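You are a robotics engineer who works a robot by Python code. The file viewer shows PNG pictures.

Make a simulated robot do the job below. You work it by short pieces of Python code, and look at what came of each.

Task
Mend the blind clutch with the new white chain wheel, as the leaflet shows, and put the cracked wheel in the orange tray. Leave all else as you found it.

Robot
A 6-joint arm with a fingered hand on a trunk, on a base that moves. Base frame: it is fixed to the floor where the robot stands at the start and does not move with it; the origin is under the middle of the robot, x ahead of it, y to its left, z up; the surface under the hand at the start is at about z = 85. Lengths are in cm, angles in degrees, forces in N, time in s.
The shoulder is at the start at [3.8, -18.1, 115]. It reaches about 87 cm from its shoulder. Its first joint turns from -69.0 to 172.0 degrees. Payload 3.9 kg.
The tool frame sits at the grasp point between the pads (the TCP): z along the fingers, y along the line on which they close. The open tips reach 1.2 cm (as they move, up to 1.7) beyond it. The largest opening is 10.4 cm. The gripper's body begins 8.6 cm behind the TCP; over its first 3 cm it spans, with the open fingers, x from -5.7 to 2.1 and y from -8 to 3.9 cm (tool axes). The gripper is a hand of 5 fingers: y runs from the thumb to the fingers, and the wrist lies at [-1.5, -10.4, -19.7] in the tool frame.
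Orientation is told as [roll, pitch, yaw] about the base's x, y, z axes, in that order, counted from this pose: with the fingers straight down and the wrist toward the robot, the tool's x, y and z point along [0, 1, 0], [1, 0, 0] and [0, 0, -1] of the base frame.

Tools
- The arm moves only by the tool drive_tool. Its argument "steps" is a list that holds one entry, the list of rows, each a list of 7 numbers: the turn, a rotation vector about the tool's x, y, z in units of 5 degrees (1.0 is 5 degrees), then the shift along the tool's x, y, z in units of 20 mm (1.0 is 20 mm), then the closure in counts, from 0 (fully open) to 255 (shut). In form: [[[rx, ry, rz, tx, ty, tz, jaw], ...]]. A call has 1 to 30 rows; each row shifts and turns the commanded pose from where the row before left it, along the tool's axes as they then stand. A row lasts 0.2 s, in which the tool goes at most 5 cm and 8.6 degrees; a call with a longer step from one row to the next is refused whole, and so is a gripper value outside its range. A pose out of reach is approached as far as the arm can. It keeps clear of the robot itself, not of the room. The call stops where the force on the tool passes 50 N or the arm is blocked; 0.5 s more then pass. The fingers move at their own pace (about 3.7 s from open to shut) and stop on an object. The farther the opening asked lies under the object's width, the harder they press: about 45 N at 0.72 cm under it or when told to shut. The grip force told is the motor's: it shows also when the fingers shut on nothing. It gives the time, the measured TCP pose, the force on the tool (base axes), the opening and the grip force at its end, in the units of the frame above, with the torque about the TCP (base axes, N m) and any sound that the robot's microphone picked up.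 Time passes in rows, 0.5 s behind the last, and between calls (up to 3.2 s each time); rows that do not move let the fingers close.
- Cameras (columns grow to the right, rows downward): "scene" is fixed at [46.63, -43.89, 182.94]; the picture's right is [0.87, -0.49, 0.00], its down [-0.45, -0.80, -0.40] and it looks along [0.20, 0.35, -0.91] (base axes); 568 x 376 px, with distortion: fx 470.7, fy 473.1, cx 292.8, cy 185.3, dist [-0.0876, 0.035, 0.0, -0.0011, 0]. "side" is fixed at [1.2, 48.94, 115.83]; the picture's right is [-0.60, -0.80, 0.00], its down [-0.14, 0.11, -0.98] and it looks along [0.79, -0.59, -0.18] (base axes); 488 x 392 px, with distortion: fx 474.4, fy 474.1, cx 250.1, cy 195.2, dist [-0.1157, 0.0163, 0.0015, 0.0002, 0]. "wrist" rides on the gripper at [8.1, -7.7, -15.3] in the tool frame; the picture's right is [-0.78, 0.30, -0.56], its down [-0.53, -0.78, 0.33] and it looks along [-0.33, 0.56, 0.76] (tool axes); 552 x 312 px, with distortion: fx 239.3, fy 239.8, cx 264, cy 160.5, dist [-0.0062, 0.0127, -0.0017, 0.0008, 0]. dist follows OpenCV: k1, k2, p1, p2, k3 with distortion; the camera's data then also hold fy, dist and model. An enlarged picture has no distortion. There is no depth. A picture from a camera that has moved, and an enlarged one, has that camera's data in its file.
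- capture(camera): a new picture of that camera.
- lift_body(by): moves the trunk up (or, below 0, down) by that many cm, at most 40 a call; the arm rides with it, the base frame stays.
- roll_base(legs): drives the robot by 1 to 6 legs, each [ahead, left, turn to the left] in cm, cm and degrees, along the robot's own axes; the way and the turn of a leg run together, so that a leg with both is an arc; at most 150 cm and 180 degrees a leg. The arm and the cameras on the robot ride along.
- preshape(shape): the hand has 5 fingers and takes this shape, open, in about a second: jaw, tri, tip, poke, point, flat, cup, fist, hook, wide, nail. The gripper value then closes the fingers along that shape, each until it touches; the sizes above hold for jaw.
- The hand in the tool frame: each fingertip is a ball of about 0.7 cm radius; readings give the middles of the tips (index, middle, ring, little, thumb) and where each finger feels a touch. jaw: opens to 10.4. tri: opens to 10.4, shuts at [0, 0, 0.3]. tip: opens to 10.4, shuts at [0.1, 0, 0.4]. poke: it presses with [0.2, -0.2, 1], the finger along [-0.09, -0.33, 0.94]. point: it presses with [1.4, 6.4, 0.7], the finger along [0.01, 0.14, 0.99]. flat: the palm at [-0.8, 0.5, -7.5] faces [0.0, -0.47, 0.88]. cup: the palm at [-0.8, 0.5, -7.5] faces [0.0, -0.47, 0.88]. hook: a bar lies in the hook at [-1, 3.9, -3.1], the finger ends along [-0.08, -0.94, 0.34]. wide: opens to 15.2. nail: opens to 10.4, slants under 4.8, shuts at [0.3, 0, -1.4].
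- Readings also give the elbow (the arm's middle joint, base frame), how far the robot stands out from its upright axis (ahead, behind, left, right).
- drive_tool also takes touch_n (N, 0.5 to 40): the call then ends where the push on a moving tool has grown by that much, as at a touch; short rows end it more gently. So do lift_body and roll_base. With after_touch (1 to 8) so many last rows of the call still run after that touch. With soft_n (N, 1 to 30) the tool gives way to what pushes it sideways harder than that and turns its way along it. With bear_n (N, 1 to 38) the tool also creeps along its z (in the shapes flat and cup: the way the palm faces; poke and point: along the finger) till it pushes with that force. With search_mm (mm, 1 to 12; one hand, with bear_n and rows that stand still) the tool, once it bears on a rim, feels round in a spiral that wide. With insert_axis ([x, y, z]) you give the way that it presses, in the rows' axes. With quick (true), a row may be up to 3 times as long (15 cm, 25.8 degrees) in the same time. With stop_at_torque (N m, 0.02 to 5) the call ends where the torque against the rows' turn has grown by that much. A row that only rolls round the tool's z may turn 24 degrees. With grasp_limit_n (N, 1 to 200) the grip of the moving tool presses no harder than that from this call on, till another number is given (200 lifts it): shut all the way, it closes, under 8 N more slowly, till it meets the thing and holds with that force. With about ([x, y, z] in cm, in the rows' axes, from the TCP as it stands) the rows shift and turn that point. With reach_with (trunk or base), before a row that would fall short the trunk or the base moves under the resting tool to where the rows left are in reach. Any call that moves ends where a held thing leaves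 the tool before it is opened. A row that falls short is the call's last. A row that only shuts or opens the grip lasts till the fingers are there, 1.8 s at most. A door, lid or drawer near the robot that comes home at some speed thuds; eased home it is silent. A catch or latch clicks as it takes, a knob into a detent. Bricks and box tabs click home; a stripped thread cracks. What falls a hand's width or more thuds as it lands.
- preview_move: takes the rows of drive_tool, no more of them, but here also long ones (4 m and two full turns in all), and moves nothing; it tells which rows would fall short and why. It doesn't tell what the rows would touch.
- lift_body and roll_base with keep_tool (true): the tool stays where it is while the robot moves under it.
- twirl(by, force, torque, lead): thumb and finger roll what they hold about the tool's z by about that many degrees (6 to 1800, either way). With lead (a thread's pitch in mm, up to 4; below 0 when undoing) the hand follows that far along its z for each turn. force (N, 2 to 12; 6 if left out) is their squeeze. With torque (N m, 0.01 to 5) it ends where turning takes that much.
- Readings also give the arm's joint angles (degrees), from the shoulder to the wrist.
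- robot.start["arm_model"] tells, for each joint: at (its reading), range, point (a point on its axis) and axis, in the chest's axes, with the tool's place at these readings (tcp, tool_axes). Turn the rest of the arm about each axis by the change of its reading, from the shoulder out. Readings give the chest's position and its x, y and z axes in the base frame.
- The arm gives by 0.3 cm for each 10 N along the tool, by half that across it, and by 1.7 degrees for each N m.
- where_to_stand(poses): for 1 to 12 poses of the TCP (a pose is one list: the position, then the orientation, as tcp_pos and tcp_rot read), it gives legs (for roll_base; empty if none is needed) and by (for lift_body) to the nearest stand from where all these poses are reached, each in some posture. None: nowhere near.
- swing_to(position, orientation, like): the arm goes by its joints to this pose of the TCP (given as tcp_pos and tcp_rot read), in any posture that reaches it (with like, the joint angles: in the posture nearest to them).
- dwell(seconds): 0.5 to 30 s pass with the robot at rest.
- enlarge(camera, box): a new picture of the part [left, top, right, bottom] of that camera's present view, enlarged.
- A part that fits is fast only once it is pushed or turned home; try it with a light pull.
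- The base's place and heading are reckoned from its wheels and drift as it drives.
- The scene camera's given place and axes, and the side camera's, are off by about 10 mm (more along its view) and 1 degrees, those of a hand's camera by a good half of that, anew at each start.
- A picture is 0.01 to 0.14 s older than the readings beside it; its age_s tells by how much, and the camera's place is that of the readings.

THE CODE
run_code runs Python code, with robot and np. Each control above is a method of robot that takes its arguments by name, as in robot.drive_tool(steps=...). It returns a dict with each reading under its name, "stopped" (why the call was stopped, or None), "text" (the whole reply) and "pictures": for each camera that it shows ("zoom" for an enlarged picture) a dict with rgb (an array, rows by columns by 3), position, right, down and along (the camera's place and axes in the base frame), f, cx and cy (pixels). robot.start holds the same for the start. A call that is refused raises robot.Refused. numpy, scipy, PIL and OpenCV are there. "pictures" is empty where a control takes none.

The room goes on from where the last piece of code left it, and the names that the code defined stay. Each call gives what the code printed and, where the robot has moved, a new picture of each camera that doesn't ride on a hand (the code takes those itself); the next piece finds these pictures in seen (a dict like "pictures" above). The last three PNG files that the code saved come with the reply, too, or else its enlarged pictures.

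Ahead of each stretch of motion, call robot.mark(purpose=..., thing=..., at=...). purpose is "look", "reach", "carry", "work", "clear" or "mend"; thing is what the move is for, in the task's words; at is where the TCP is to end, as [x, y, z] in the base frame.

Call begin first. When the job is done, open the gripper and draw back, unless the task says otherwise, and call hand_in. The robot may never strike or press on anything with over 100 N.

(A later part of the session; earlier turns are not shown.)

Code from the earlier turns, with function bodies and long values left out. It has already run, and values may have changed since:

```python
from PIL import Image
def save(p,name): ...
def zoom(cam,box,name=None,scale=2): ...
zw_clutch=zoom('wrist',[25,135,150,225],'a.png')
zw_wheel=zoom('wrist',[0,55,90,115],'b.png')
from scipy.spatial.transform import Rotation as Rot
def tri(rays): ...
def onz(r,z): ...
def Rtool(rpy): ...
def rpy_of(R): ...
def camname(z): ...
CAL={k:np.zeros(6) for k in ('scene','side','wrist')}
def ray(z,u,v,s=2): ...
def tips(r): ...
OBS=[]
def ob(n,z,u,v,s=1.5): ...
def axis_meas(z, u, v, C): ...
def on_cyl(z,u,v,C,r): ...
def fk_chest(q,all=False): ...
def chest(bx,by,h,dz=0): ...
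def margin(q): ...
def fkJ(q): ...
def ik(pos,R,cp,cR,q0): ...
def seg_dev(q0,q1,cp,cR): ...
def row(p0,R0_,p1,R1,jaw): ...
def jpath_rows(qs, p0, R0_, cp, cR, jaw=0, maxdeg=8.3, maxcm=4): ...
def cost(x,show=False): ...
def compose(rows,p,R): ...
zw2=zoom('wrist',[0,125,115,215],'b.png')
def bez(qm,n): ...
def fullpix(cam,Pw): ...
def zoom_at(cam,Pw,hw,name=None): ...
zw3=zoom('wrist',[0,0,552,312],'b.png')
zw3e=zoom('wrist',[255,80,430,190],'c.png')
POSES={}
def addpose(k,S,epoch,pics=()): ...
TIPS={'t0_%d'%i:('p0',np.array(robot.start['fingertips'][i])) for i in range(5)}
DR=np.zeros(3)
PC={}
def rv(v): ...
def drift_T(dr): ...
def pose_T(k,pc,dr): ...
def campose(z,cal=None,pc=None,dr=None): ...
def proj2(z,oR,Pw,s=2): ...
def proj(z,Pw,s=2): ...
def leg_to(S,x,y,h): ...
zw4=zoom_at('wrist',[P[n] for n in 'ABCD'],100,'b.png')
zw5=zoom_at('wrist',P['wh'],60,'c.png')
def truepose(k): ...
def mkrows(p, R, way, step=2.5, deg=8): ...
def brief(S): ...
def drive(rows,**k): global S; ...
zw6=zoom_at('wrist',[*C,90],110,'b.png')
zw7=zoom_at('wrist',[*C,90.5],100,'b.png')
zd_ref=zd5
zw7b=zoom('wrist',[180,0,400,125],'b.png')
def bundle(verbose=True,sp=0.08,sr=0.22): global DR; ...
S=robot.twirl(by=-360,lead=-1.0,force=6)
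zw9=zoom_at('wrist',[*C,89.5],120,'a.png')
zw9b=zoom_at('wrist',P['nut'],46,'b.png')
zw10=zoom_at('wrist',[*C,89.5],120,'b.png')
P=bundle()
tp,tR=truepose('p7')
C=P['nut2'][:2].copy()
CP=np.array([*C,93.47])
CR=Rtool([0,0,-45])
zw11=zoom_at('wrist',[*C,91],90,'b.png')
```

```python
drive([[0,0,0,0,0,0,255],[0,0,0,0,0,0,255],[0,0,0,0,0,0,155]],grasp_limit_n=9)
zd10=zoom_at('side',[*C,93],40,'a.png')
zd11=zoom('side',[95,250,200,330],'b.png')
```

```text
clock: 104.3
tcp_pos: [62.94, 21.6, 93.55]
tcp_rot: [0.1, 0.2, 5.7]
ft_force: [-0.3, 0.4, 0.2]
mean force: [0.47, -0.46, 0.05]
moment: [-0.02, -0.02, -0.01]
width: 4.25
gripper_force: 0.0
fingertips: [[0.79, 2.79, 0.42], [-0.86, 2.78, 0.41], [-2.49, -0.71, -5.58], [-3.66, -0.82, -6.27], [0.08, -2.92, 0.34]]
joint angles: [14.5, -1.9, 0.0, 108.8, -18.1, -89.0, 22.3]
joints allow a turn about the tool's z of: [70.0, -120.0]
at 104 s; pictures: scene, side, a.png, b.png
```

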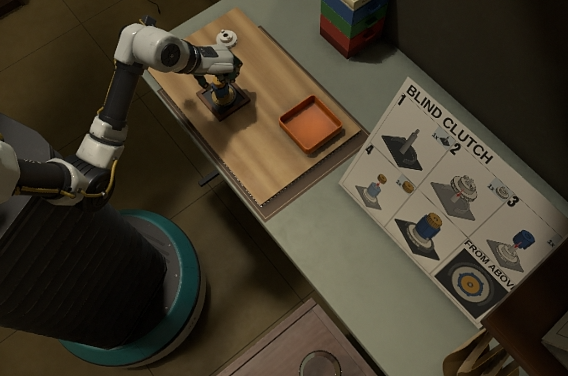

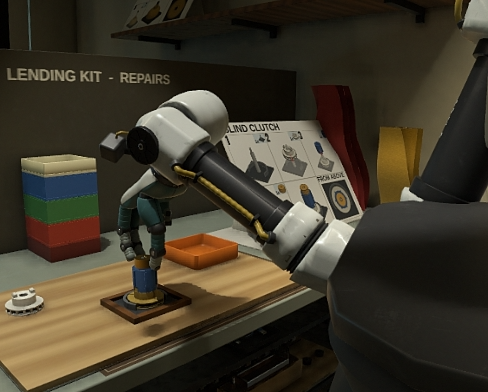

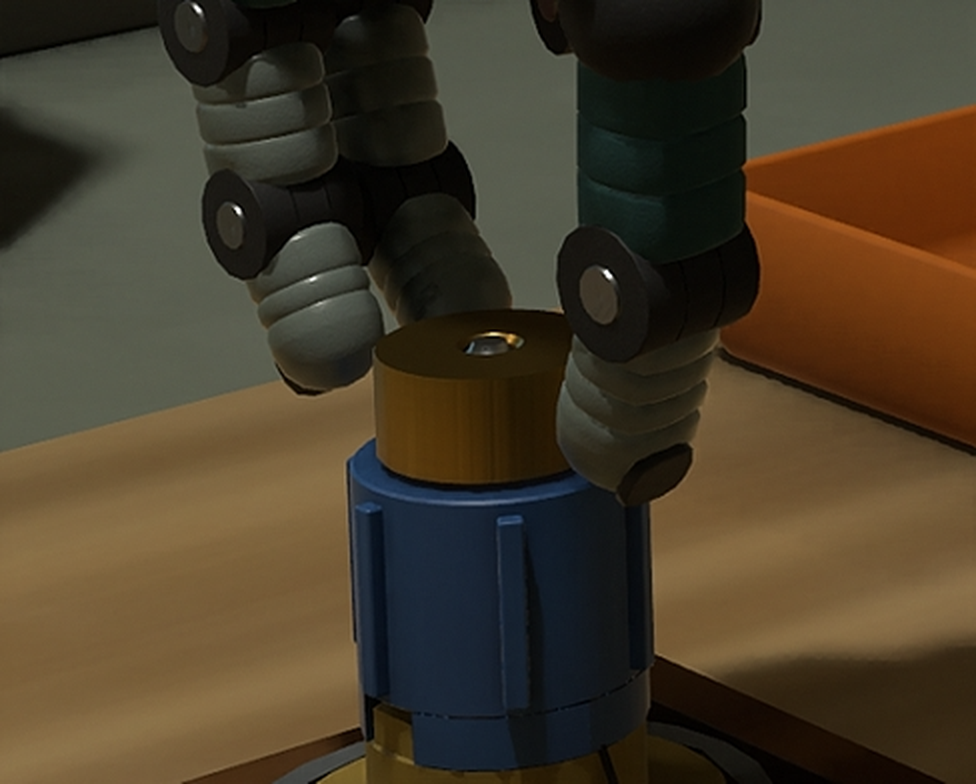

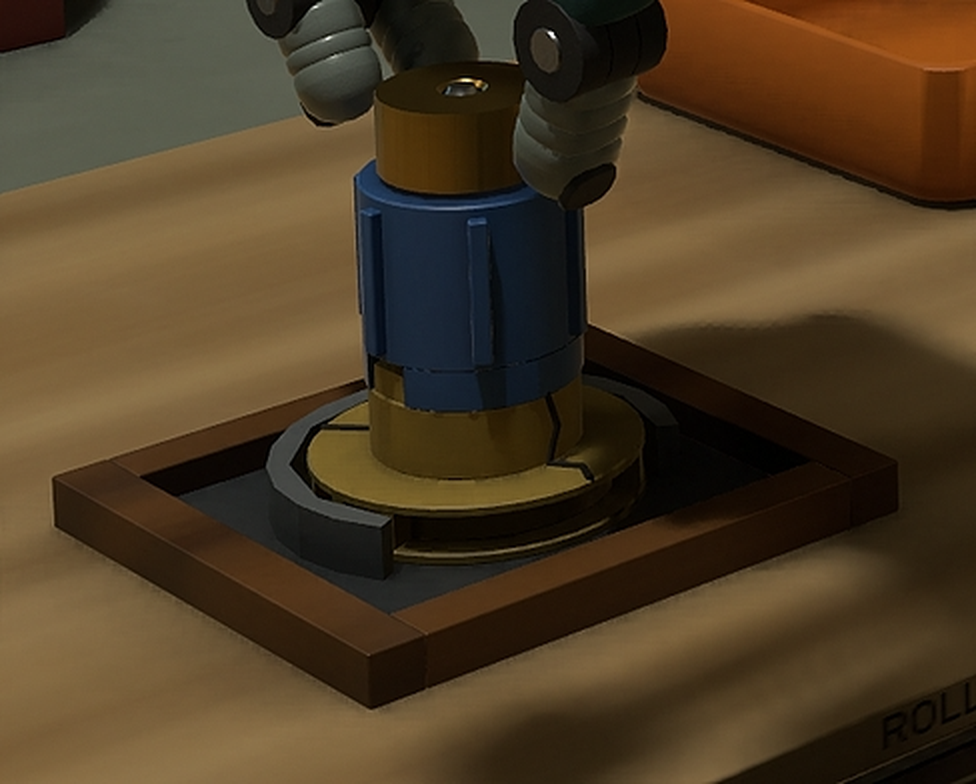

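```python
drive([[0,0,0,0,0,0,255]]+[[0,0,-1.8,0,0,0,255]]*10,grasp_limit_n=9,stop_at_torque=0.4)
zd10=zoom_at('side',[*C,93],40,'a.png')
zw12=zoom_at('wrist',[*C,91],90,'b.png')
```

```text
clock: 107.9
tcp_pos: [62.89, 21.66, 93.61]
tcp_rot: [-0.2, -0.4, 95.9]
ft_force: [2.4, 2.3, 1.5]
moment: [0.03, -0.03, -0.05]
width: 2.3
gripper_force: 9.6
fingertips: [[0.83, 1.71, 0.41], [-0.92, 1.48, 0.33], [-2.5, -0.36, -6.59], [-3.74, -0.46, -7.12], [0.0, -1.94, 0.12]]
touch: [[0.61, 1.25, 0.46], [-0.47, 1.2, 0.49], -, -, [0.24, -1.39, 0.21]]
joint angles: [22.3, 25.7, 0.0, 100.2, 58.7, -97.2, -47.0]
joints allow a turn about the tool's z of: [160.0, -30.0]
at 108 s; pictures: scene, side, a.png, b.png
```

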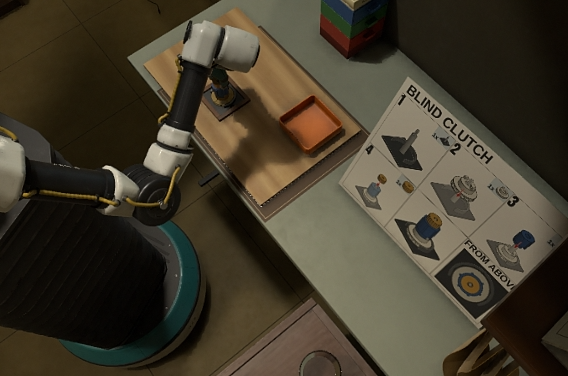

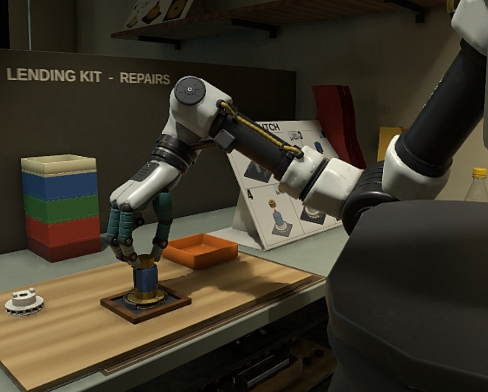

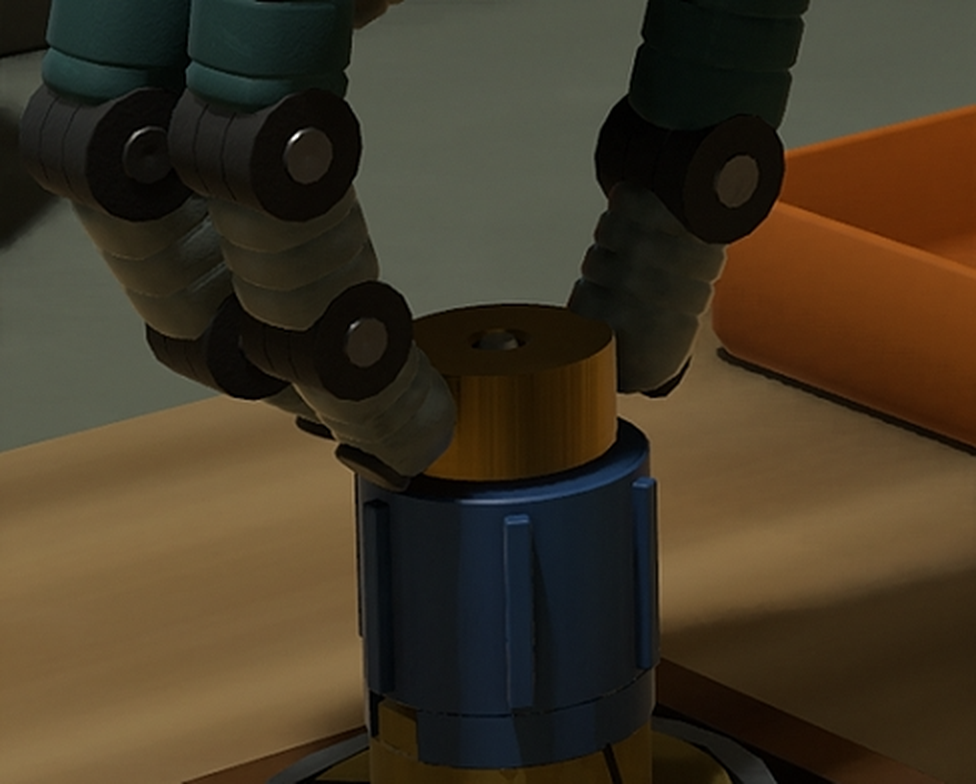

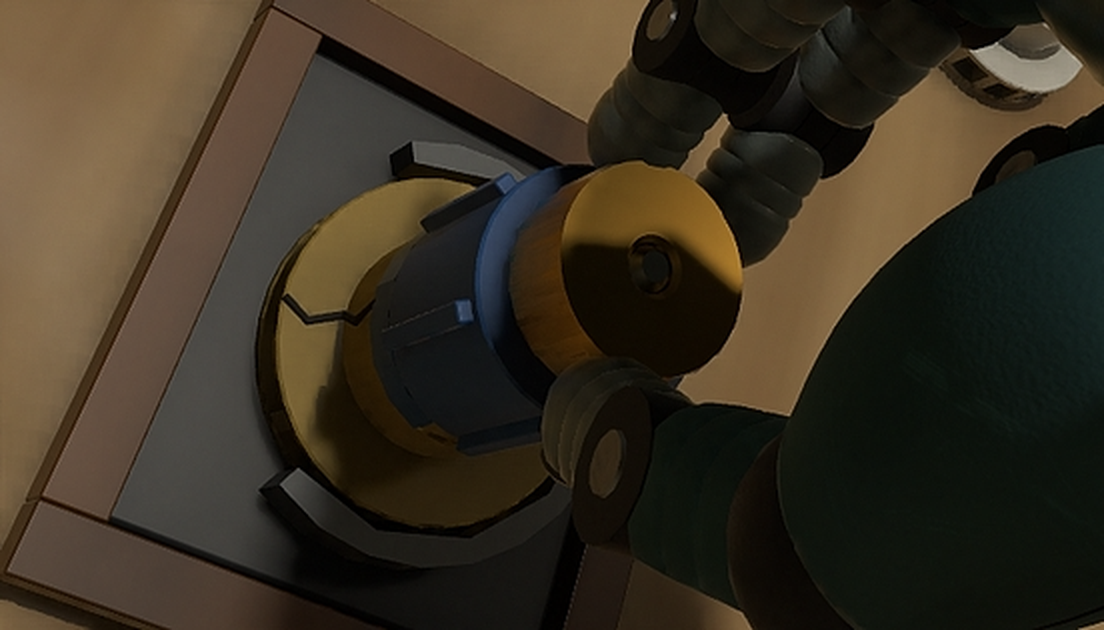

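```python
def toolray(z,S,u,v):
    z=dict(z); z.pop('pose',None); o,d=ray(z,u,v); Rz,t=drift_T(DR); o=Rz.T@(o-t); d=Rz.T@d
    R=Rtool(S['tcp_rot']); return R.T@(o-np.array(S['tcp_pos'])),R.T@d
print('nut in tool',onz(toolray(zw12,S,654,264),-0.13))
def yawrows(y0,y1,n,jaw,dw=(0,0,0)):
    out=[]
    for i in range(n):
        R=Rtool([0,0,y0+(y1-y0)*i/n]); t=R.T@np.array(dw)/n/2
        out.append([0,0,-(y1-y0)/n/5,*map(float,t),jaw])
    return out
def short(S): print(S['clock'],S['tcp_pos'],S['tcp_rot'],'F',S['ft_force'],'M',S['moment'],'w',S['width'],S['gripper_force'],'thumb',S['fingertips'][4],S['stopped'] or '',[l for l in S['text'].split('\n') if 'sound' in l or 'short' in l or 'heard' in l])
YAW=95.5; TURN=150; shots=[]
def undo(n,pitch):
    global S,YAW,TURN
    for i in range(n):
        rows=[[0,0,0,0,0,0,158]]+yawrows(YAW,-48,8,158)+[[0,0,0,0,0,0,255]]+yawrows(-48,102,12,255,(0,0,pitch*150/360))
        S=robot.drive_tool(steps=[rows]); short(S); YAW=102; TURN+=150
        shots.append((TURN,zoom_at('side',[*C,93],40)))
        if S['stopped'] or np.linalg.norm(S['ft_force'])>7 or not 1.9<S['width']<2.8: print('check'); break
try: undo(1,0.1)
except robot.Refused as e: print(e)
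zd10=zoom_at('side',[*C,93],40,'a.png')
zw12=zoom_at('wrist',[*C,91],90,'b.png')
```

```text
nut in tool [ 0.101  0.125 -0.13 ]
115.3 [62.98, 21.68, 93.59] [0.0, -0.3, 102.2] F [-1.4, 3.3, 2.2] M [0.04, 0.02, -0.05] w 1.96 8.8 thumb [0.01, -1.96, 0.32]  []
at 115 s; pictures: scene, side, a.png, b.png
```

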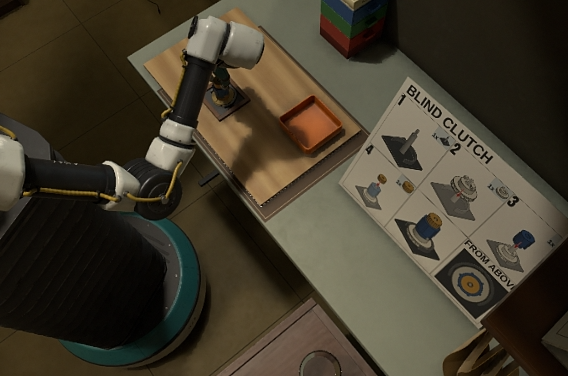

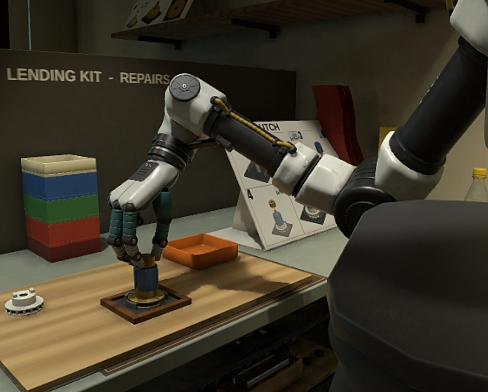

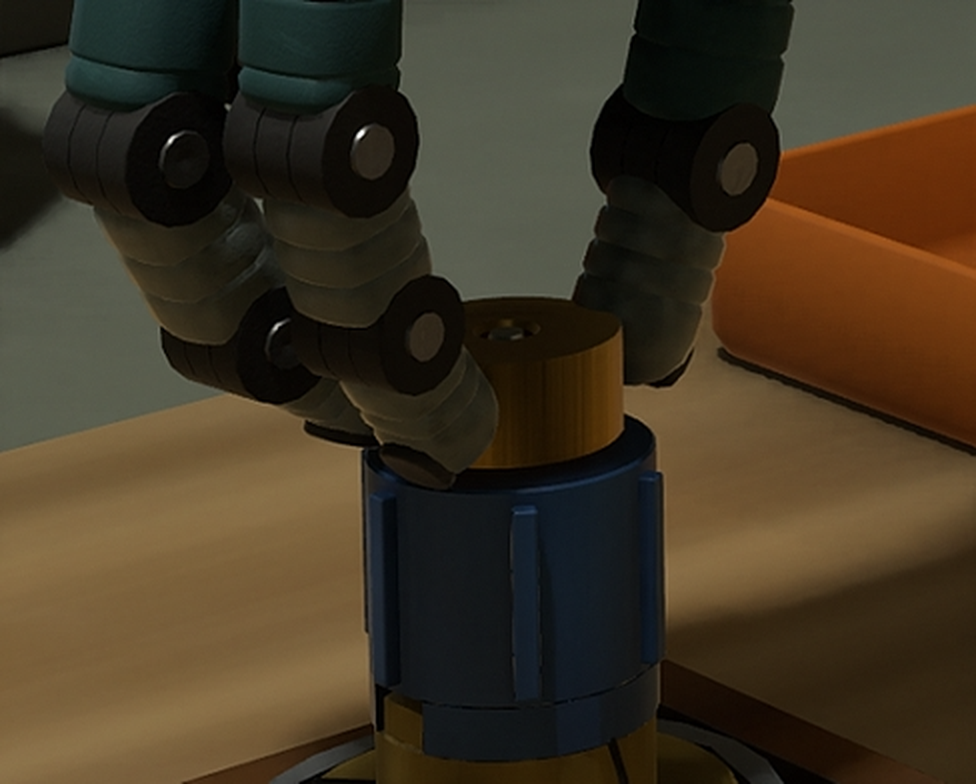

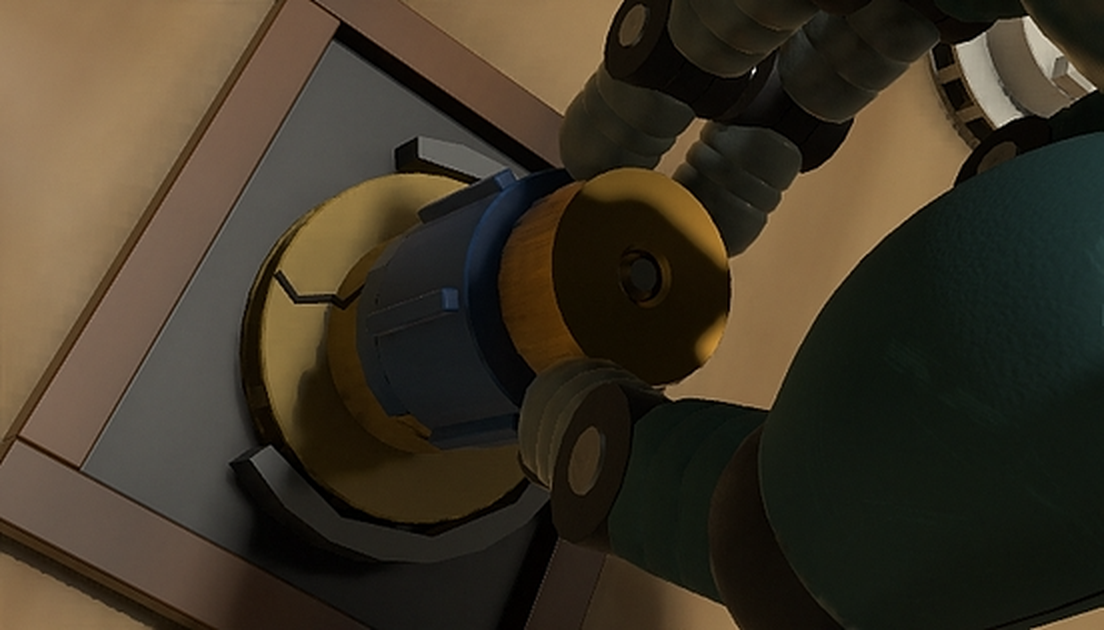

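```python
# fixed camera-in-tool transform
oo=[];RR=[]
for z in (zw_clutch,zw2,zw3,zw4,zw6,zw7,zw9,zw10):
    a,b=truepose(z['pose']); o,Rc=campose(z); oo.append(b.T@(o-a)); RR.append(b.T@Rc)
WC=(np.mean(oo,0),Rot.from_matrix(np.array(RR)).mean().as_matrix()); print(WC[0],np.std(oo,0))
def tray_(z,u,v,s=2):
    u=(u+0.5)/s-0.5; v=(v+0.5)/s-0.5; d=WC[1]@np.array([(u-z['cx'])/z['f'],(v-z['cy'])/z['f'],1]); return WC[0],d/np.linalg.norm(d)
e=onz(tray_(zw11,661,270),-0.1); print(e,Rtool([0,0,-45])@e)
e=onz(tray_(zw12,645,276),-0.15); print(e,Rtool([0,0,102])@e)
def undo(n,pitch,dw=(0,0,0),lim=8):
    global S,YAW,TURN
    for i in range(n):
        rows=[[0,0,0,0,0,0,158]]+yawrows(YAW,-48,8,158,dw if i==0 else (0,0,0))+[[0,0,0,0,0,0,255]]+yawrows(-48,102,12,255,(0,0,pitch*150/360))
        S=robot.drive_tool(steps=[rows],grasp_limit_n=lim); short(S); YAW=102; TURN+=150
        shots.append((TURN,zoom_at('side',[*C,93],40)))
        if S['stopped'] or np.linalg.norm(S['ft_force'])>7 or not 1.7<S['width']<2.8: print('check'); break
def strip(items,name,box=(150,90,350,300),sc=2):
    im=np.hstack([z['rgb'][box[1]:box[3],box[0]:box[2]] for _,z in items]); im=np.clip((im/255.)**0.7*255,0,255).astype(np.uint8)
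    Image.fromarray(im).resize((im.shape[1]*sc,im.shape[0]*sc),Image.LANCZOS).save(name)
undo(3,0.1,(-0.05,0.14,0))
strip(shots[-3:],'c.png')
zd10=zoom_at('side',[*C,93],40,'a.png')
zw12=zoom_at('wrist',[*C,91],90,'b.png')
```

```text
[  8.167  -7.512 -15.268] [0.127 0.115 0.099]
[-0.015  0.061 -0.1  ] [ 0.032 -0.053  0.1  ]
[ 0.023 -0.098 -0.15 ] [-0.002 -0.101  0.15 ]
122.2 [62.96, 21.8, 93.62] [0.1, 0.0, 102.3] F [-1.4, -0.5, 0.6] M [-0.01, -0.02, -0.04] w 2.15 8.2 thumb [0.08, -1.99, 0.28]  []
129.1 [62.93, 21.82, 93.65] [-0.1, -0.1, 102.3] F [0.4, 0.9, 0.3] M [0.0, -0.04, 0.0] w 1.83 6.0 thumb [0.08, -2.04, 0.24]  []
135.9 [62.94, 21.72, 93.6] [0.1, 0.1, 102.3] F [0.0, -0.9, -0.1] M [-0.01, 0.03, -0.05] w 2.04 7.8 thumb [-0.05, -1.79, 0.32]  []
at 136 s; pictures: scene, side, c.png, a.png, b.png
```

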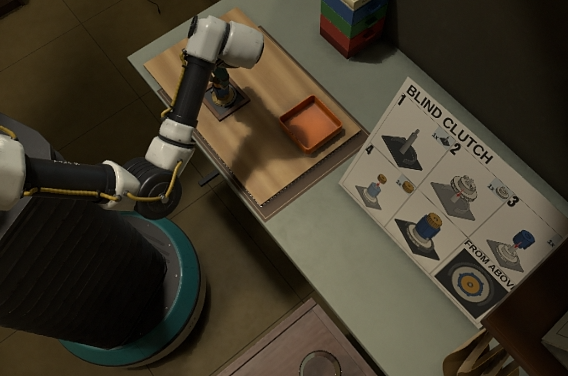

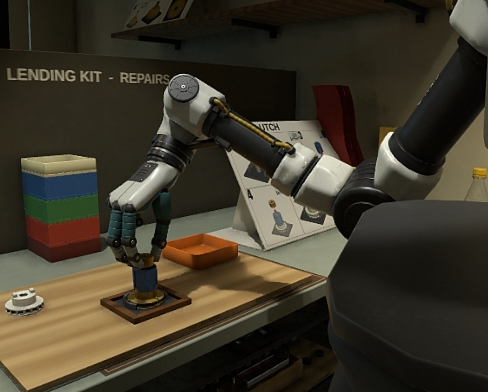

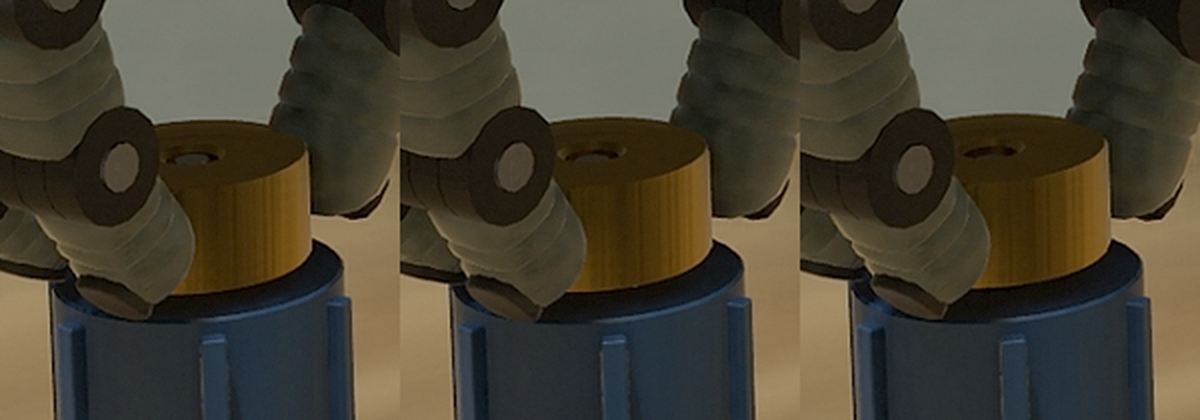

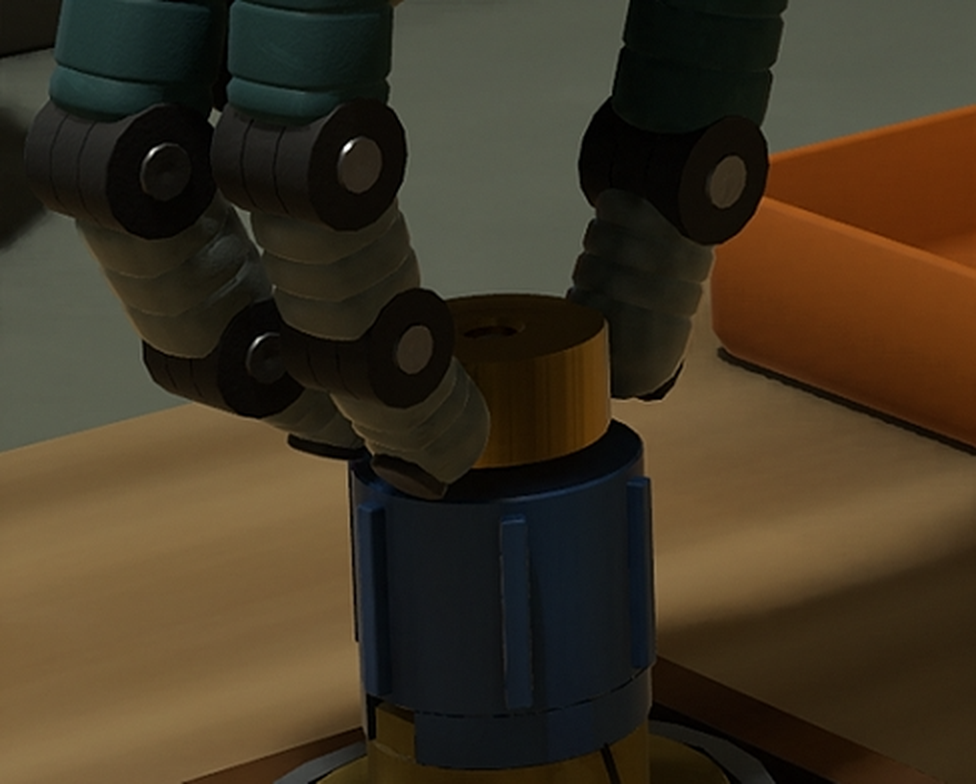

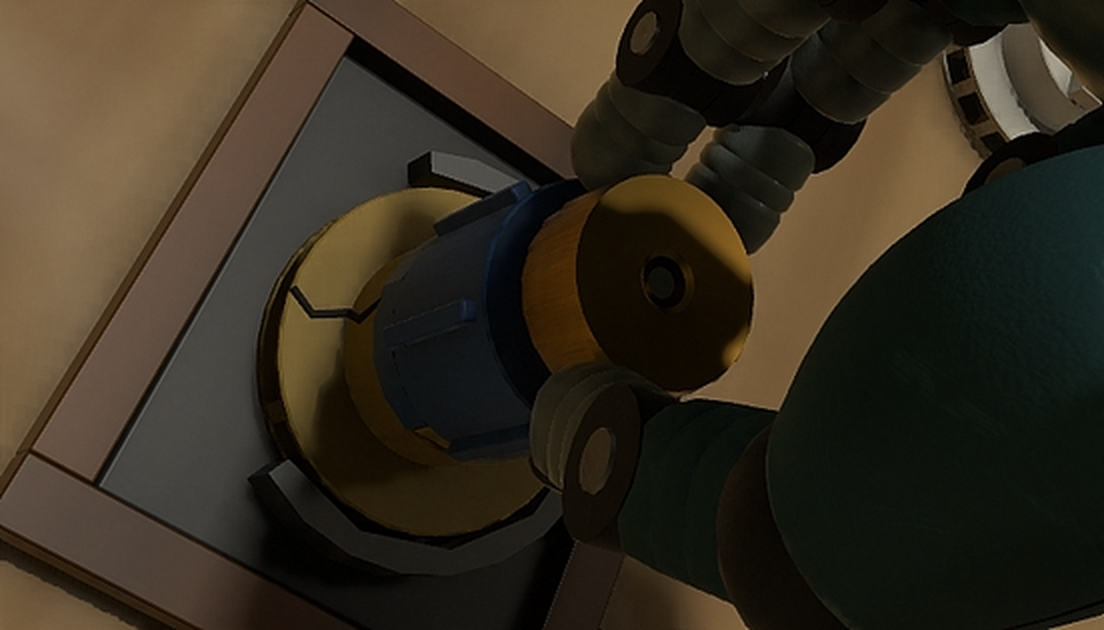

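```python
for z in (zw_clutch,zw_wheel,zw2,zw3,zw3e,zw4,zw5,zw6,zw7,zw7b,zw9,zw9b,zw10):
    p,R,_=POSES[z['pose']]; print(z['pose'],z['position'],R.T@(np.array(z['position'])-p),Rot.from_matrix(R.T@z['_R']).as_euler('xyz',degrees=True))
R=Rtool(S['tcp_rot']); print(R.T@(np.array(zw12['position'])-S['tcp_pos']))
r=robot.capture(camera='wrist'); print(r.keys()); print(r['text'])
```

```text
p0 [ 53.03  14.91 132.64] [  7.903  -7.743 -15.086] [ 23.697  34.061 159.18 ]
p0 [ 53.03  14.91 132.64] [  7.903  -7.743 -15.086] [ 23.697  34.061 159.18 ]
p1 [ 52.85  14.97 146.54] [  7.954  -7.69  -15.164] [ 23.693  33.928 159.175]
p2 [ 51.14  -3.59 121.26] [  8.194  -7.922 -15.221] [ 23.755  33.764 159.134]
p2 [ 51.14  -3.59 121.26] [  8.194  -7.922 -15.221] [ 23.755  33.764 159.134]
p3 [ 52.47  17.27 121.24] [  8.143  -7.619 -15.425] [ 23.539  33.678 159.249]
p3 [ 52.47  17.27 121.24] [  8.143  -7.619 -15.425] [ 23.539  33.678 159.249]
p4 [ 52.43  17.31 111.02] [  8.198  -7.867 -15.229] [ 23.54   33.865 159.136]
p5 [ 52.55  17.45 108.63] [  8.285  -7.638 -15.165] [ 23.717  33.829 159.258]
p5 [ 52.55  17.45 108.63] [  8.285  -7.638 -15.165] [ 23.717  33.829 159.258]
p6 [ 56.29  13.06 111.06] [  8.223  -7.591 -15.339] [ 23.677  33.985 159.173]
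p6 [ 56.29  13.06 111.06] [  8.223  -7.591 -15.339] [ 23.677  33.985 159.173]
p7 [ 63.26  32.87 111.04] [  8.048  -7.627 -15.227] [ 23.663  33.852 159.081]
[  8.249  -7.834 -15.222]
dict_keys(['stopped', 'text', 'taken', 'pictures'])
taken
at 136 s; pictures: none, as the robot has not moved
```

```python
import copy
bak=(copy.deepcopy(CAL),DR.copy(),copy.deepcopy(PC),dict(P),list(OBS))
OBS[:]=[o for o in OBS if o[0] not in TIPS]
P2=bundle(True,sp=0.005,sr=0.01)
OBS[:]=bak[4]; CAL.update(bak[0]); DR=bak[1]; PC.update(bak[2])
```

```text
{'scene': array([ 0.148,  0.635,  0.19 , -0.273, -0.796,  1.276]), 'side': array([-1.288,  0.264, -0.239, -0.439,  1.14 , -0.393]), 'wrist': array([-0.064, -0.202,  0.136, -1.08 ,  0.038,  0.475])} [0.211 0.136 0.295 0.088 0.068 0.155] drift [ 0.34  -0.033 -0.083] [0.068 0.049 0.081]
{'p0': array([-0.004,  0.003, -0.   ,  0.005,  0.008,  0.006]), 'p1': array([ 0.002, -0.001,  0.   , -0.003, -0.006, -0.002]), 'p2': array([ 0.002, -0.001, -0.001, -0.004, -0.002, -0.004]), 'p3': array([-0.   ,  0.003,  0.001,  0.005, -0.   , -0.   ]), 'p4': array([ 0.   ,  0.004,  0.001,  0.002,  0.   , -0.   ]), 'p5': array([ 0.014, -0.005,  0.004, -0.001, -0.003,  0.   ]), 'p6': array([-0.01 , -0.004, -0.004, -0.002,  0.004,  0.001]), 'p7': array([-0.001,  0.001, -0.001,  0.001,  0.001, -0.   ])}
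nut [63.204 21.639 93.546] [0.066 0.047 0.39 ]
wh [72.042 37.141 88.268] [0.113 0.08  0.395]
A [67.077 27.309 86.986] [0.084 0.059 0.394]
C0 [59.381 15.988 86.138] [0.053 0.043 0.394]
bx1 [94.42  27.181 84.952] [0.112 0.111 0.408]
[('wh', 'wr', [-1.7, 1.5]), ('wh', 'wr', [2.6, 3.2]), ('nut', 'wr', [-1.4, -2.1]), ('A', 'wr', [1.0, -3.2]), ('D', 'wr', [-0.3, -4.6]), ('nut', 'wr', [0.8, -6.4]), ('nut', 'si', [3.2, 1.1]), ('A', 'wr', [4.0, 0.7]), ('D', 'wr', [2.3, 1.2]), ('nut', 'wr', [5.3, 1.3]), ('wh', 'wr', [4.6, -0.3]), ('C', 'wr', [2.9, 2.7]), ('A', 'wr', [-2.8, -1.1]), ('D', 'wr', [-3.9, -0.3]), ('C', 'wr', [-4.6, -1.0]), ('A', 'wr', [-10.8, 0.4]), ('nut2', 'wr', [-6.0, 0.2]), ('nut2', 'si', [-3.0, -2.1]), ('B', 'wr', [0.3, 2.8])]
at 136 s; pictures: none, as the robot has not moved
```

```python
WN_o=np.array([8.11,-7.71,-15.26]); WN_R=Rot.from_euler('xyz',[23.66,33.87,159.17],degrees=True).as_matrix()
def addpose(k,S,epoch,pics):
    z=pics[0]; campose(z)
    Rc=z['_R']@WN_R.T; pc_=np.array(z['position'])-Rc@WN_o
    p=(pc_+np.array(S['tcp_pos']))/2; R=Rot.from_matrix(np.array([Rc,Rtool(S['tcp_rot'])])).mean().as_matrix()
    POSES[k]=(p,R,epoch)
    for z in pics: campose(z); z['pose']=k; z['position']=p+R@WN_o; z['_R']=R@WN_R
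for k in list(POSES):
    pics=[]
    for o in OBS:
        if o[1].get('pose')==k and not any(o[1] is q_ for q_ in pics): pics.append(o[1])
    addpose(k,{'tcp_pos':POSES[k][0],'tcp_rot':rpy_of(POSES[k][1])},POSES[k][2],pics)
P=bundle(True,sp=0.07,sr=0.18)
WC=(WN_o+WN_R@CAL['wrist'][:3],WN_R@rv(CAL['wrist'][3:])); print(WC[0])
e=onz(tray_(zw12,667,282),-0.25); print('nut in tool',e)
def quant(rows):
    # round to 0.01 with the error carried on
    out=[];p=np.zeros(3);R=np.eye(3);pq=np.zeros(3);Rq=np.eye(3)
    for r_ in rows:
        if not np.any(r_[:6]): out.append([0,0,0,0,0,0,r_[6]]); continue
        p,R=compose([r_],p,R); x=[float(round(v,2)) for v in row(pq,Rq,p,R,r_[6])]
        if not np.any(r_[:2]): x[0]=x[1]=0
        if not np.any(r_[3:6]): x[3]=x[4]=x[5]=0
        out.append(x); pq,Rq=compose([x],pq,Rq)
    return out
def undo(n,pitch,dw=(0,0,0),lim=8):
    global S,YAW,TURN
    for i in range(n):
        rows=[[0,0,0,0,0,0,158]]+yawrows(YAW,-48,8,158,dw if i==0 else (0,0,0))+[[0,0,0,0,0,0,255]]+yawrows(-48,102,12,255,(0,0,pitch*150/360))
        S=robot.drive_tool(steps=[quant(rows)],grasp_limit_n=lim); short(S); YAW=102; TURN+=150
        shots.append((TURN,zoom_at('side',[*C,93],40)))
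        if S['stopped'] or np.linalg.norm(S['ft_force'])>6 or not 1.6<S['width']<2.8: print('check'); break
undo(4,0.1,(0,0,0.08))
strip(shots[-4:],'c.png')
```

```text
{'scene': array([ 0.631,  0.171,  0.12 , -0.382, -0.986,  0.606]), 'side': array([-0.414,  0.299, -0.238, -0.397,  0.396, -0.466]), 'wrist': array([-0.043, -0.208,  0.089, -0.727, -0.107, -0.12 ])} [0.046 0.06  0.061 0.15  0.12  0.175] drift [ 0.145  0.037 -0.169] [0.102 0.086 0.159]
{'p0': array([-0.044, -0.016,  0.   , -0.115, -0.022,  0.015]), 'p1': array([ 0.014, -0.003,  0.003, -0.016, -0.061,  0.021]), 'p2': array([ 0.022,  0.02 , -0.059, -0.015, -0.011, -0.026]), 'p3': array([ 0.015,  0.019,  0.044, -0.032,  0.003, -0.051]), 'p4': array([-0.001, -0.012,  0.045, -0.151,  0.05 ,  0.031]), 'p5': array([ 0.048, -0.017,  0.043,  0.012,  0.003, -0.023]), 'p6': array([-0.014, -0.011, -0.004, -0.006,  0.02 ,  0.044]), 'p7': array([-0.047,  0.021, -0.075,  0.087, -0.007, -0.004])}
nut [63.086 21.773 93.581] [0.094 0.079 0.043]
wh [71.73  37.376 88.31 ] [0.15  0.121 0.06 ]
A [66.877 27.482 87.021] [0.116 0.096 0.056]
C0 [59.346 16.049 86.169] [0.084 0.075 0.06 ]
bx1 [94.251 27.691 84.994] [0.157 0.158 0.096]
[('nut', 'si', [-2.2, -0.9]), ('wh', 'wr', [2.2, 0.8])]
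[  8.225  -7.512 -15.237]
nut in tool [-0.084  0.054 -0.25 ]
142.7 [62.88, 21.77, 93.58] [0.1, 0.1, 102.3] F [-1.1, -1.8, -0.1] M [0.02, 0.02, 0.0] w 1.99 8.0 thumb [0.04, -1.91, 0.28]  []
149.9 [62.86, 21.73, 93.65] [0.4, 0.0, 102.4] F [0.5, 1.2, -0.1] M [-0.01, 0.05, -0.04] w 1.76 6.1 thumb [0.12, -1.85, 0.24]  []
156.7 [62.87, 21.77, 93.75] [0.3, 0.0, 102.0] F [-0.2, -1.4, -0.3] M [-0.04, 0.0, -0.01] w 2.03 8.0 thumb [0.12, -1.85, 0.24]  []
163.5 [62.97, 21.65, 93.75] [0.3, 0.0, 102.3] F [1.2, -0.9, 0.7] M [-0.03, -0.02, -0.07] w 2.23 7.6 thumb [0.03, -1.88, 0.3]  []
at 163 s; pictures: scene, side, c.png
```

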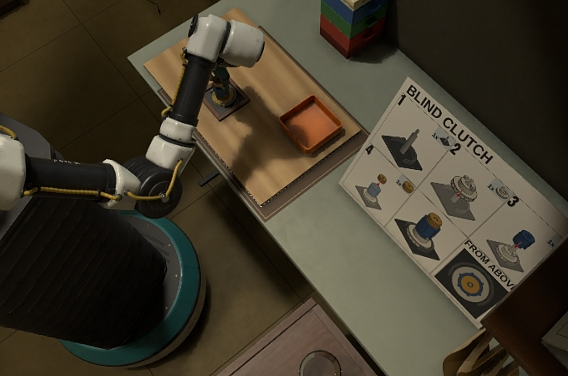

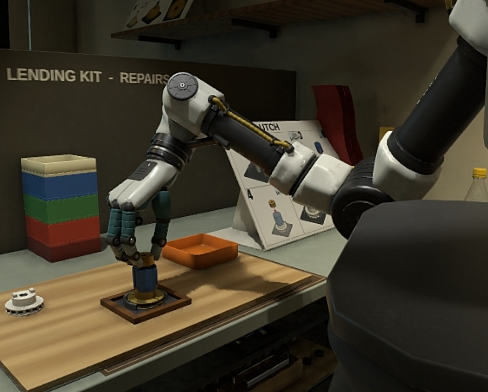

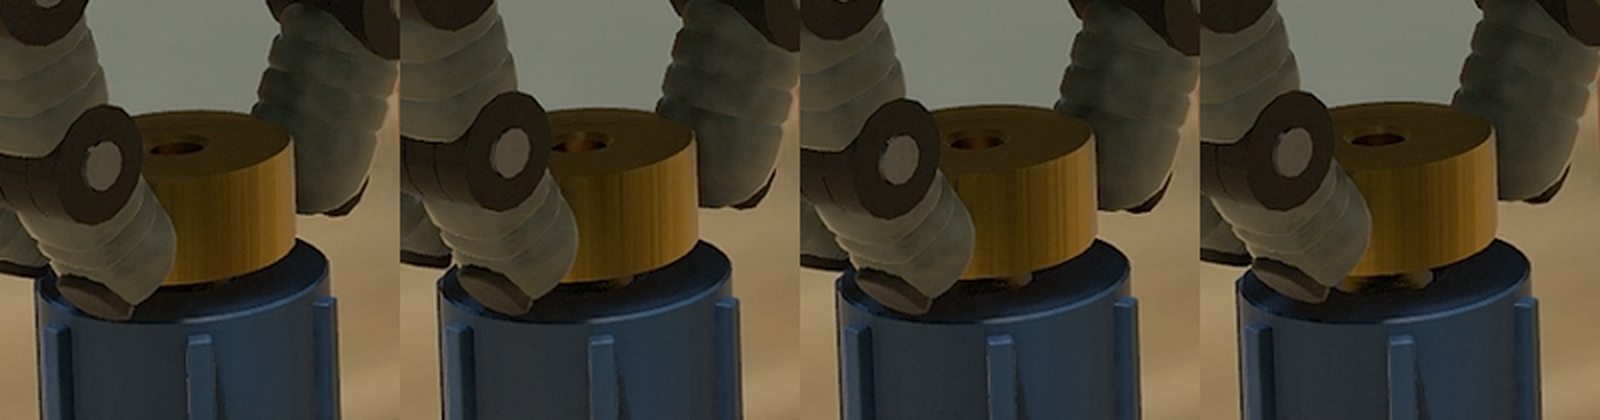

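```python
def nutrise(z):
    a=z['rgb'][:,246:262].astype(float).mean(1); sat=(a[:,0]-a[:,2])/(a[:,0]+8)
    i=next(i for i in range(60,200) if (sat[i:i+6]>0.45).all())
    b=a[i-5:i+4,2]; hi,lo=b[0],b[-1]; y=i-5+np.clip((b-lo)/(hi-lo),0,1).sum()
    return y
y0=nutrise(zd_ref); pxcm=(proj(zd_ref,[*C,93])[1]-proj(zd_ref,[*C,94])[1])/2; print(y0,pxcm)
rise=lambda z:round((y0-nutrise(z))/pxcm,3)
print([(t,rise(z)) for t,z in shots])
for i in range(10):
    undo(1,0.1); h=[rise(z) for _,z in shots[-3:]]; print('   rise',h[-1])
    if S['stopped'] or np.linalg.norm(S['ft_force'])>6 or not 1.6<S['width']<2.8 or h[-1]-h[-2]<0.012: break
strip(shots[-4:],'c.png',box=(150,70,350,290))
```

```text
154.6233660130719 39.11385356865452
[(300, np.float64(0.156)), (450, np.float64(0.116)), (600, np.float64(0.154)), (750, np.float64(0.199)), (900, np.float64(0.242)), (1050, np.float64(0.275)), (1200, np.float64(0.314)), (1350, np.float64(0.357))]
170.5 [62.84, 21.78, 93.8] [0.2, -0.1, 102.3] F [0.1, -0.3, 2.7] M [0.0, -0.02, 0.05] w 1.95 8.1 thumb [0.03, -1.88, 0.3]  []
   rise 0.378
177.4 [62.82, 21.76, 93.82] [0.1, 0.0, 102.1] F [-0.5, 0.6, 0.3] M [0.02, -0.02, -0.02] w 1.91 8.2 thumb [-0.04, -2.06, 0.27]  []
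   rise 0.464
184.3 [62.85, 21.78, 93.83] [0.3, -0.2, 102.2] F [0.4, -0.5, -0.4] M [0.0, 0.01, -0.01] w 1.97 6.3 thumb [-0.04, -2.06, 0.27]  []
   rise 0.393
at 184 s; pictures: scene, side, c.png
```

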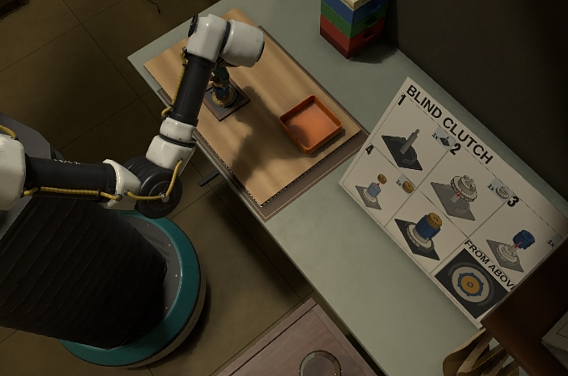

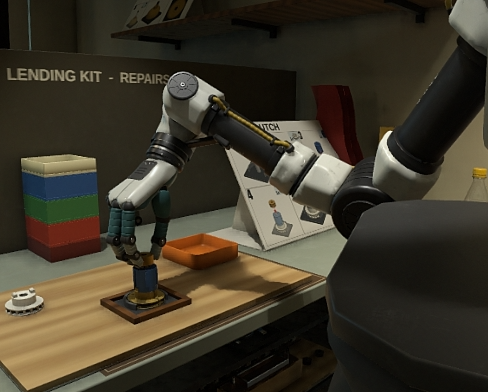

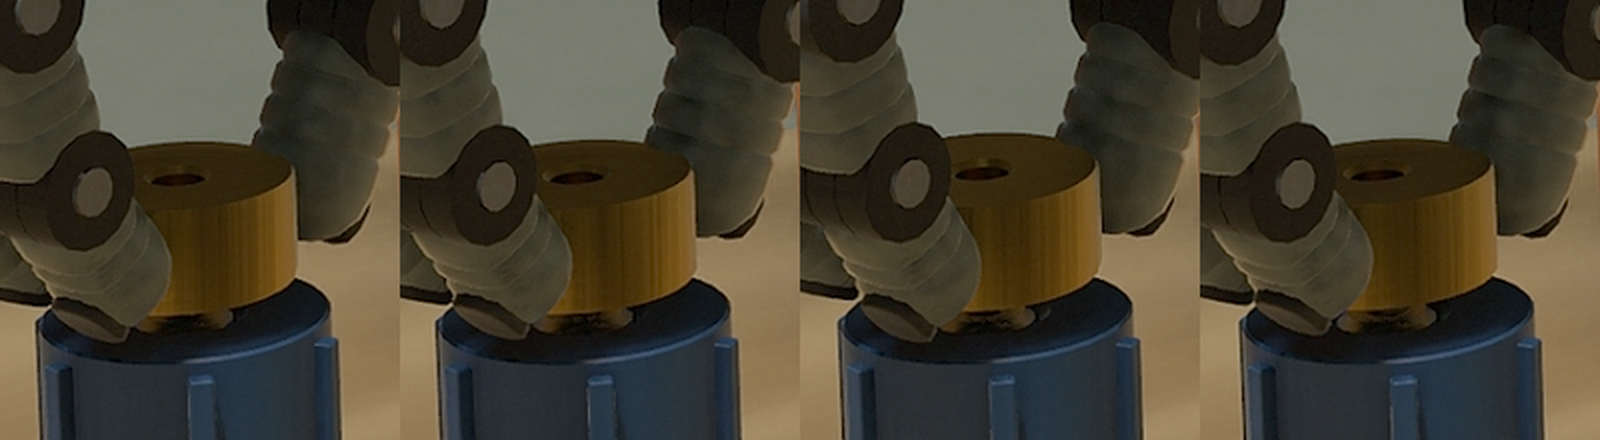

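```python
robot.mark(purpose='carry',thing='brass nut of the blind clutch',at=[60.5,33.5,87.5])
zd_free=shots[-1][1]; zw_free=zoom_at('wrist',[*C,91],90); S_free=S
drive([[0,0,0,0,0,-0.1,255]]*2)
zd10=zoom_at('side',[*C,93],40,'a.png'); print(rise(zd10))
```

```text
clock: 185.2
tcp_pos: [62.92, 21.73, 94.31]
tcp_rot: [0.3, -0.2, 101.8]
ft_force: [-0.5, 1.1, -1.4]
moment: [0.03, -0.01, 0.0]
width: 2.02
gripper_force: 5.6
fingertips: [[0.9, 1.62, 0.41], [-0.94, 1.58, 0.4], [-2.48, -0.43, -6.52], [-3.59, -0.55, -7.1], [-0.04, -2.06, 0.27]]
touch: [[0.6, 1.01, 0.45], [-0.61, 1.22, 0.41], -, -, [0.05, -1.44, 0.3]]
joint angles: [25.2, 25.4, 0.0, 97.6, 61.0, -101.5, -51.8]
joints allow a turn about the tool's z of: [170.0, -20.0]
0.797
at 185 s; pictures: scene, side, a.png
```

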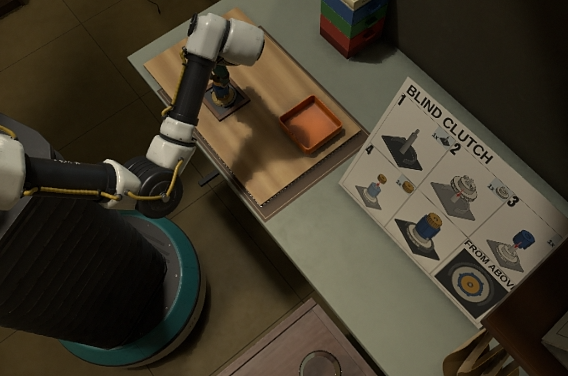

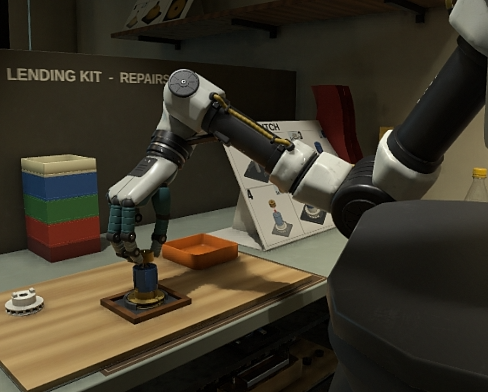

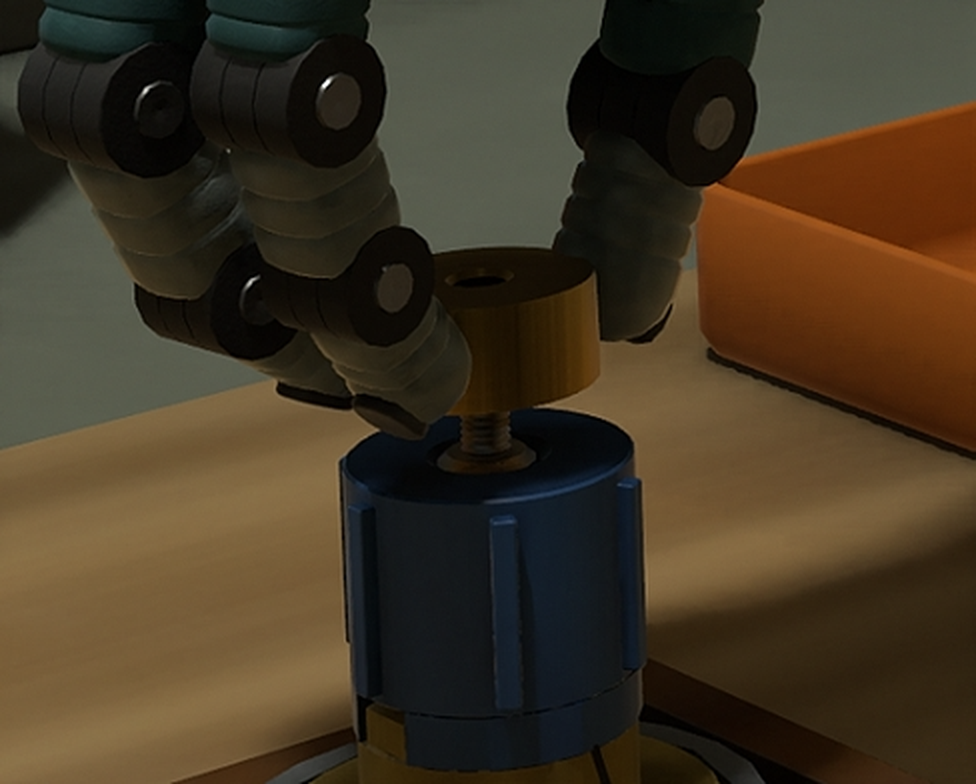

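```python
def est(S_=None):
    S_=S_ or S; z=robot.capture(camera='wrist')['pictures']['wrist']; campose(z)
    Rc=z['_R']@WN_R.T; pc_=np.array(z['position'])-Rc@WN_o
    p=(pc_+np.array(S_['tcp_pos']))/2; R=Rot.from_matrix(np.array([Rc,Rtool(S_['tcp_rot'])])).mean().as_matrix()
    Rz,t=drift_T(DR); return Rz@p+t,Rz@R
def flat(R): return Rtool([0,0,rpy_of(R)[2]])
def drive(rows,**k):
    global S
    S=robot.drive_tool(steps=[quant(rows)],**k); brief(S); return S
ZB=P['C0'][2]; NP=np.array([60.6,33.5])
p,R=est(); print(p,rpy_of(R)); R=Rtool([0.2,-0.1,rpy_of(R)[2]]); R85=Rtool([0,0,85])
drive(mkrows(p,R,[(p+[0,0,0.9],None,255,0.45),(p+[0,0.2,2.0],None,255,1.2),([62.3,26,96.2],Rtool([0,0,96]),255,2.2),([61,31.5,93.5],Rtool([0,0,88]),255,2.2),([*NP,90.5],R85,255,1.9),([*NP,ZB+1.9],R85,255,0.9)]))
zd10=zoom_at('side',[*NP,88],40,'a.png')
zd11=zoom_at('side',[*C,92],40,'b.png')
zs11=zoom_at('scene',[*C,92],46,'c.png')
```

```text
[63.091 21.729 94.308] [  0.302  -0.206 101.718]
clock: 186.8
tcp_pos: [61.59, 28.33, 94.95]
tcp_rot: [0.2, 0.1, 93.0]
ft_force: [-0.6, -0.7, -0.5]
moment: [0.01, -0.03, -0.01]
width: 0.88
gripper_force: 0.0
fingertips: [[0.88, 1.1, 0.37], [-0.86, 0.88, 0.4], [-2.47, -0.69, -5.78], [-3.61, -0.75, -6.24], [0.03, -1.36, 0.27]]
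joint angles: [27.3, 12.4, 0.0, 99.5, 44.8, -102.0, -43.9]
joints allow a turn about the tool's z of: [70.0, -30.0]
stopped in row 7: the held thing left the tool; the commanded pose is now the measured one
at 187 s; pictures: scene, side, a.png, b.png, c.png
```

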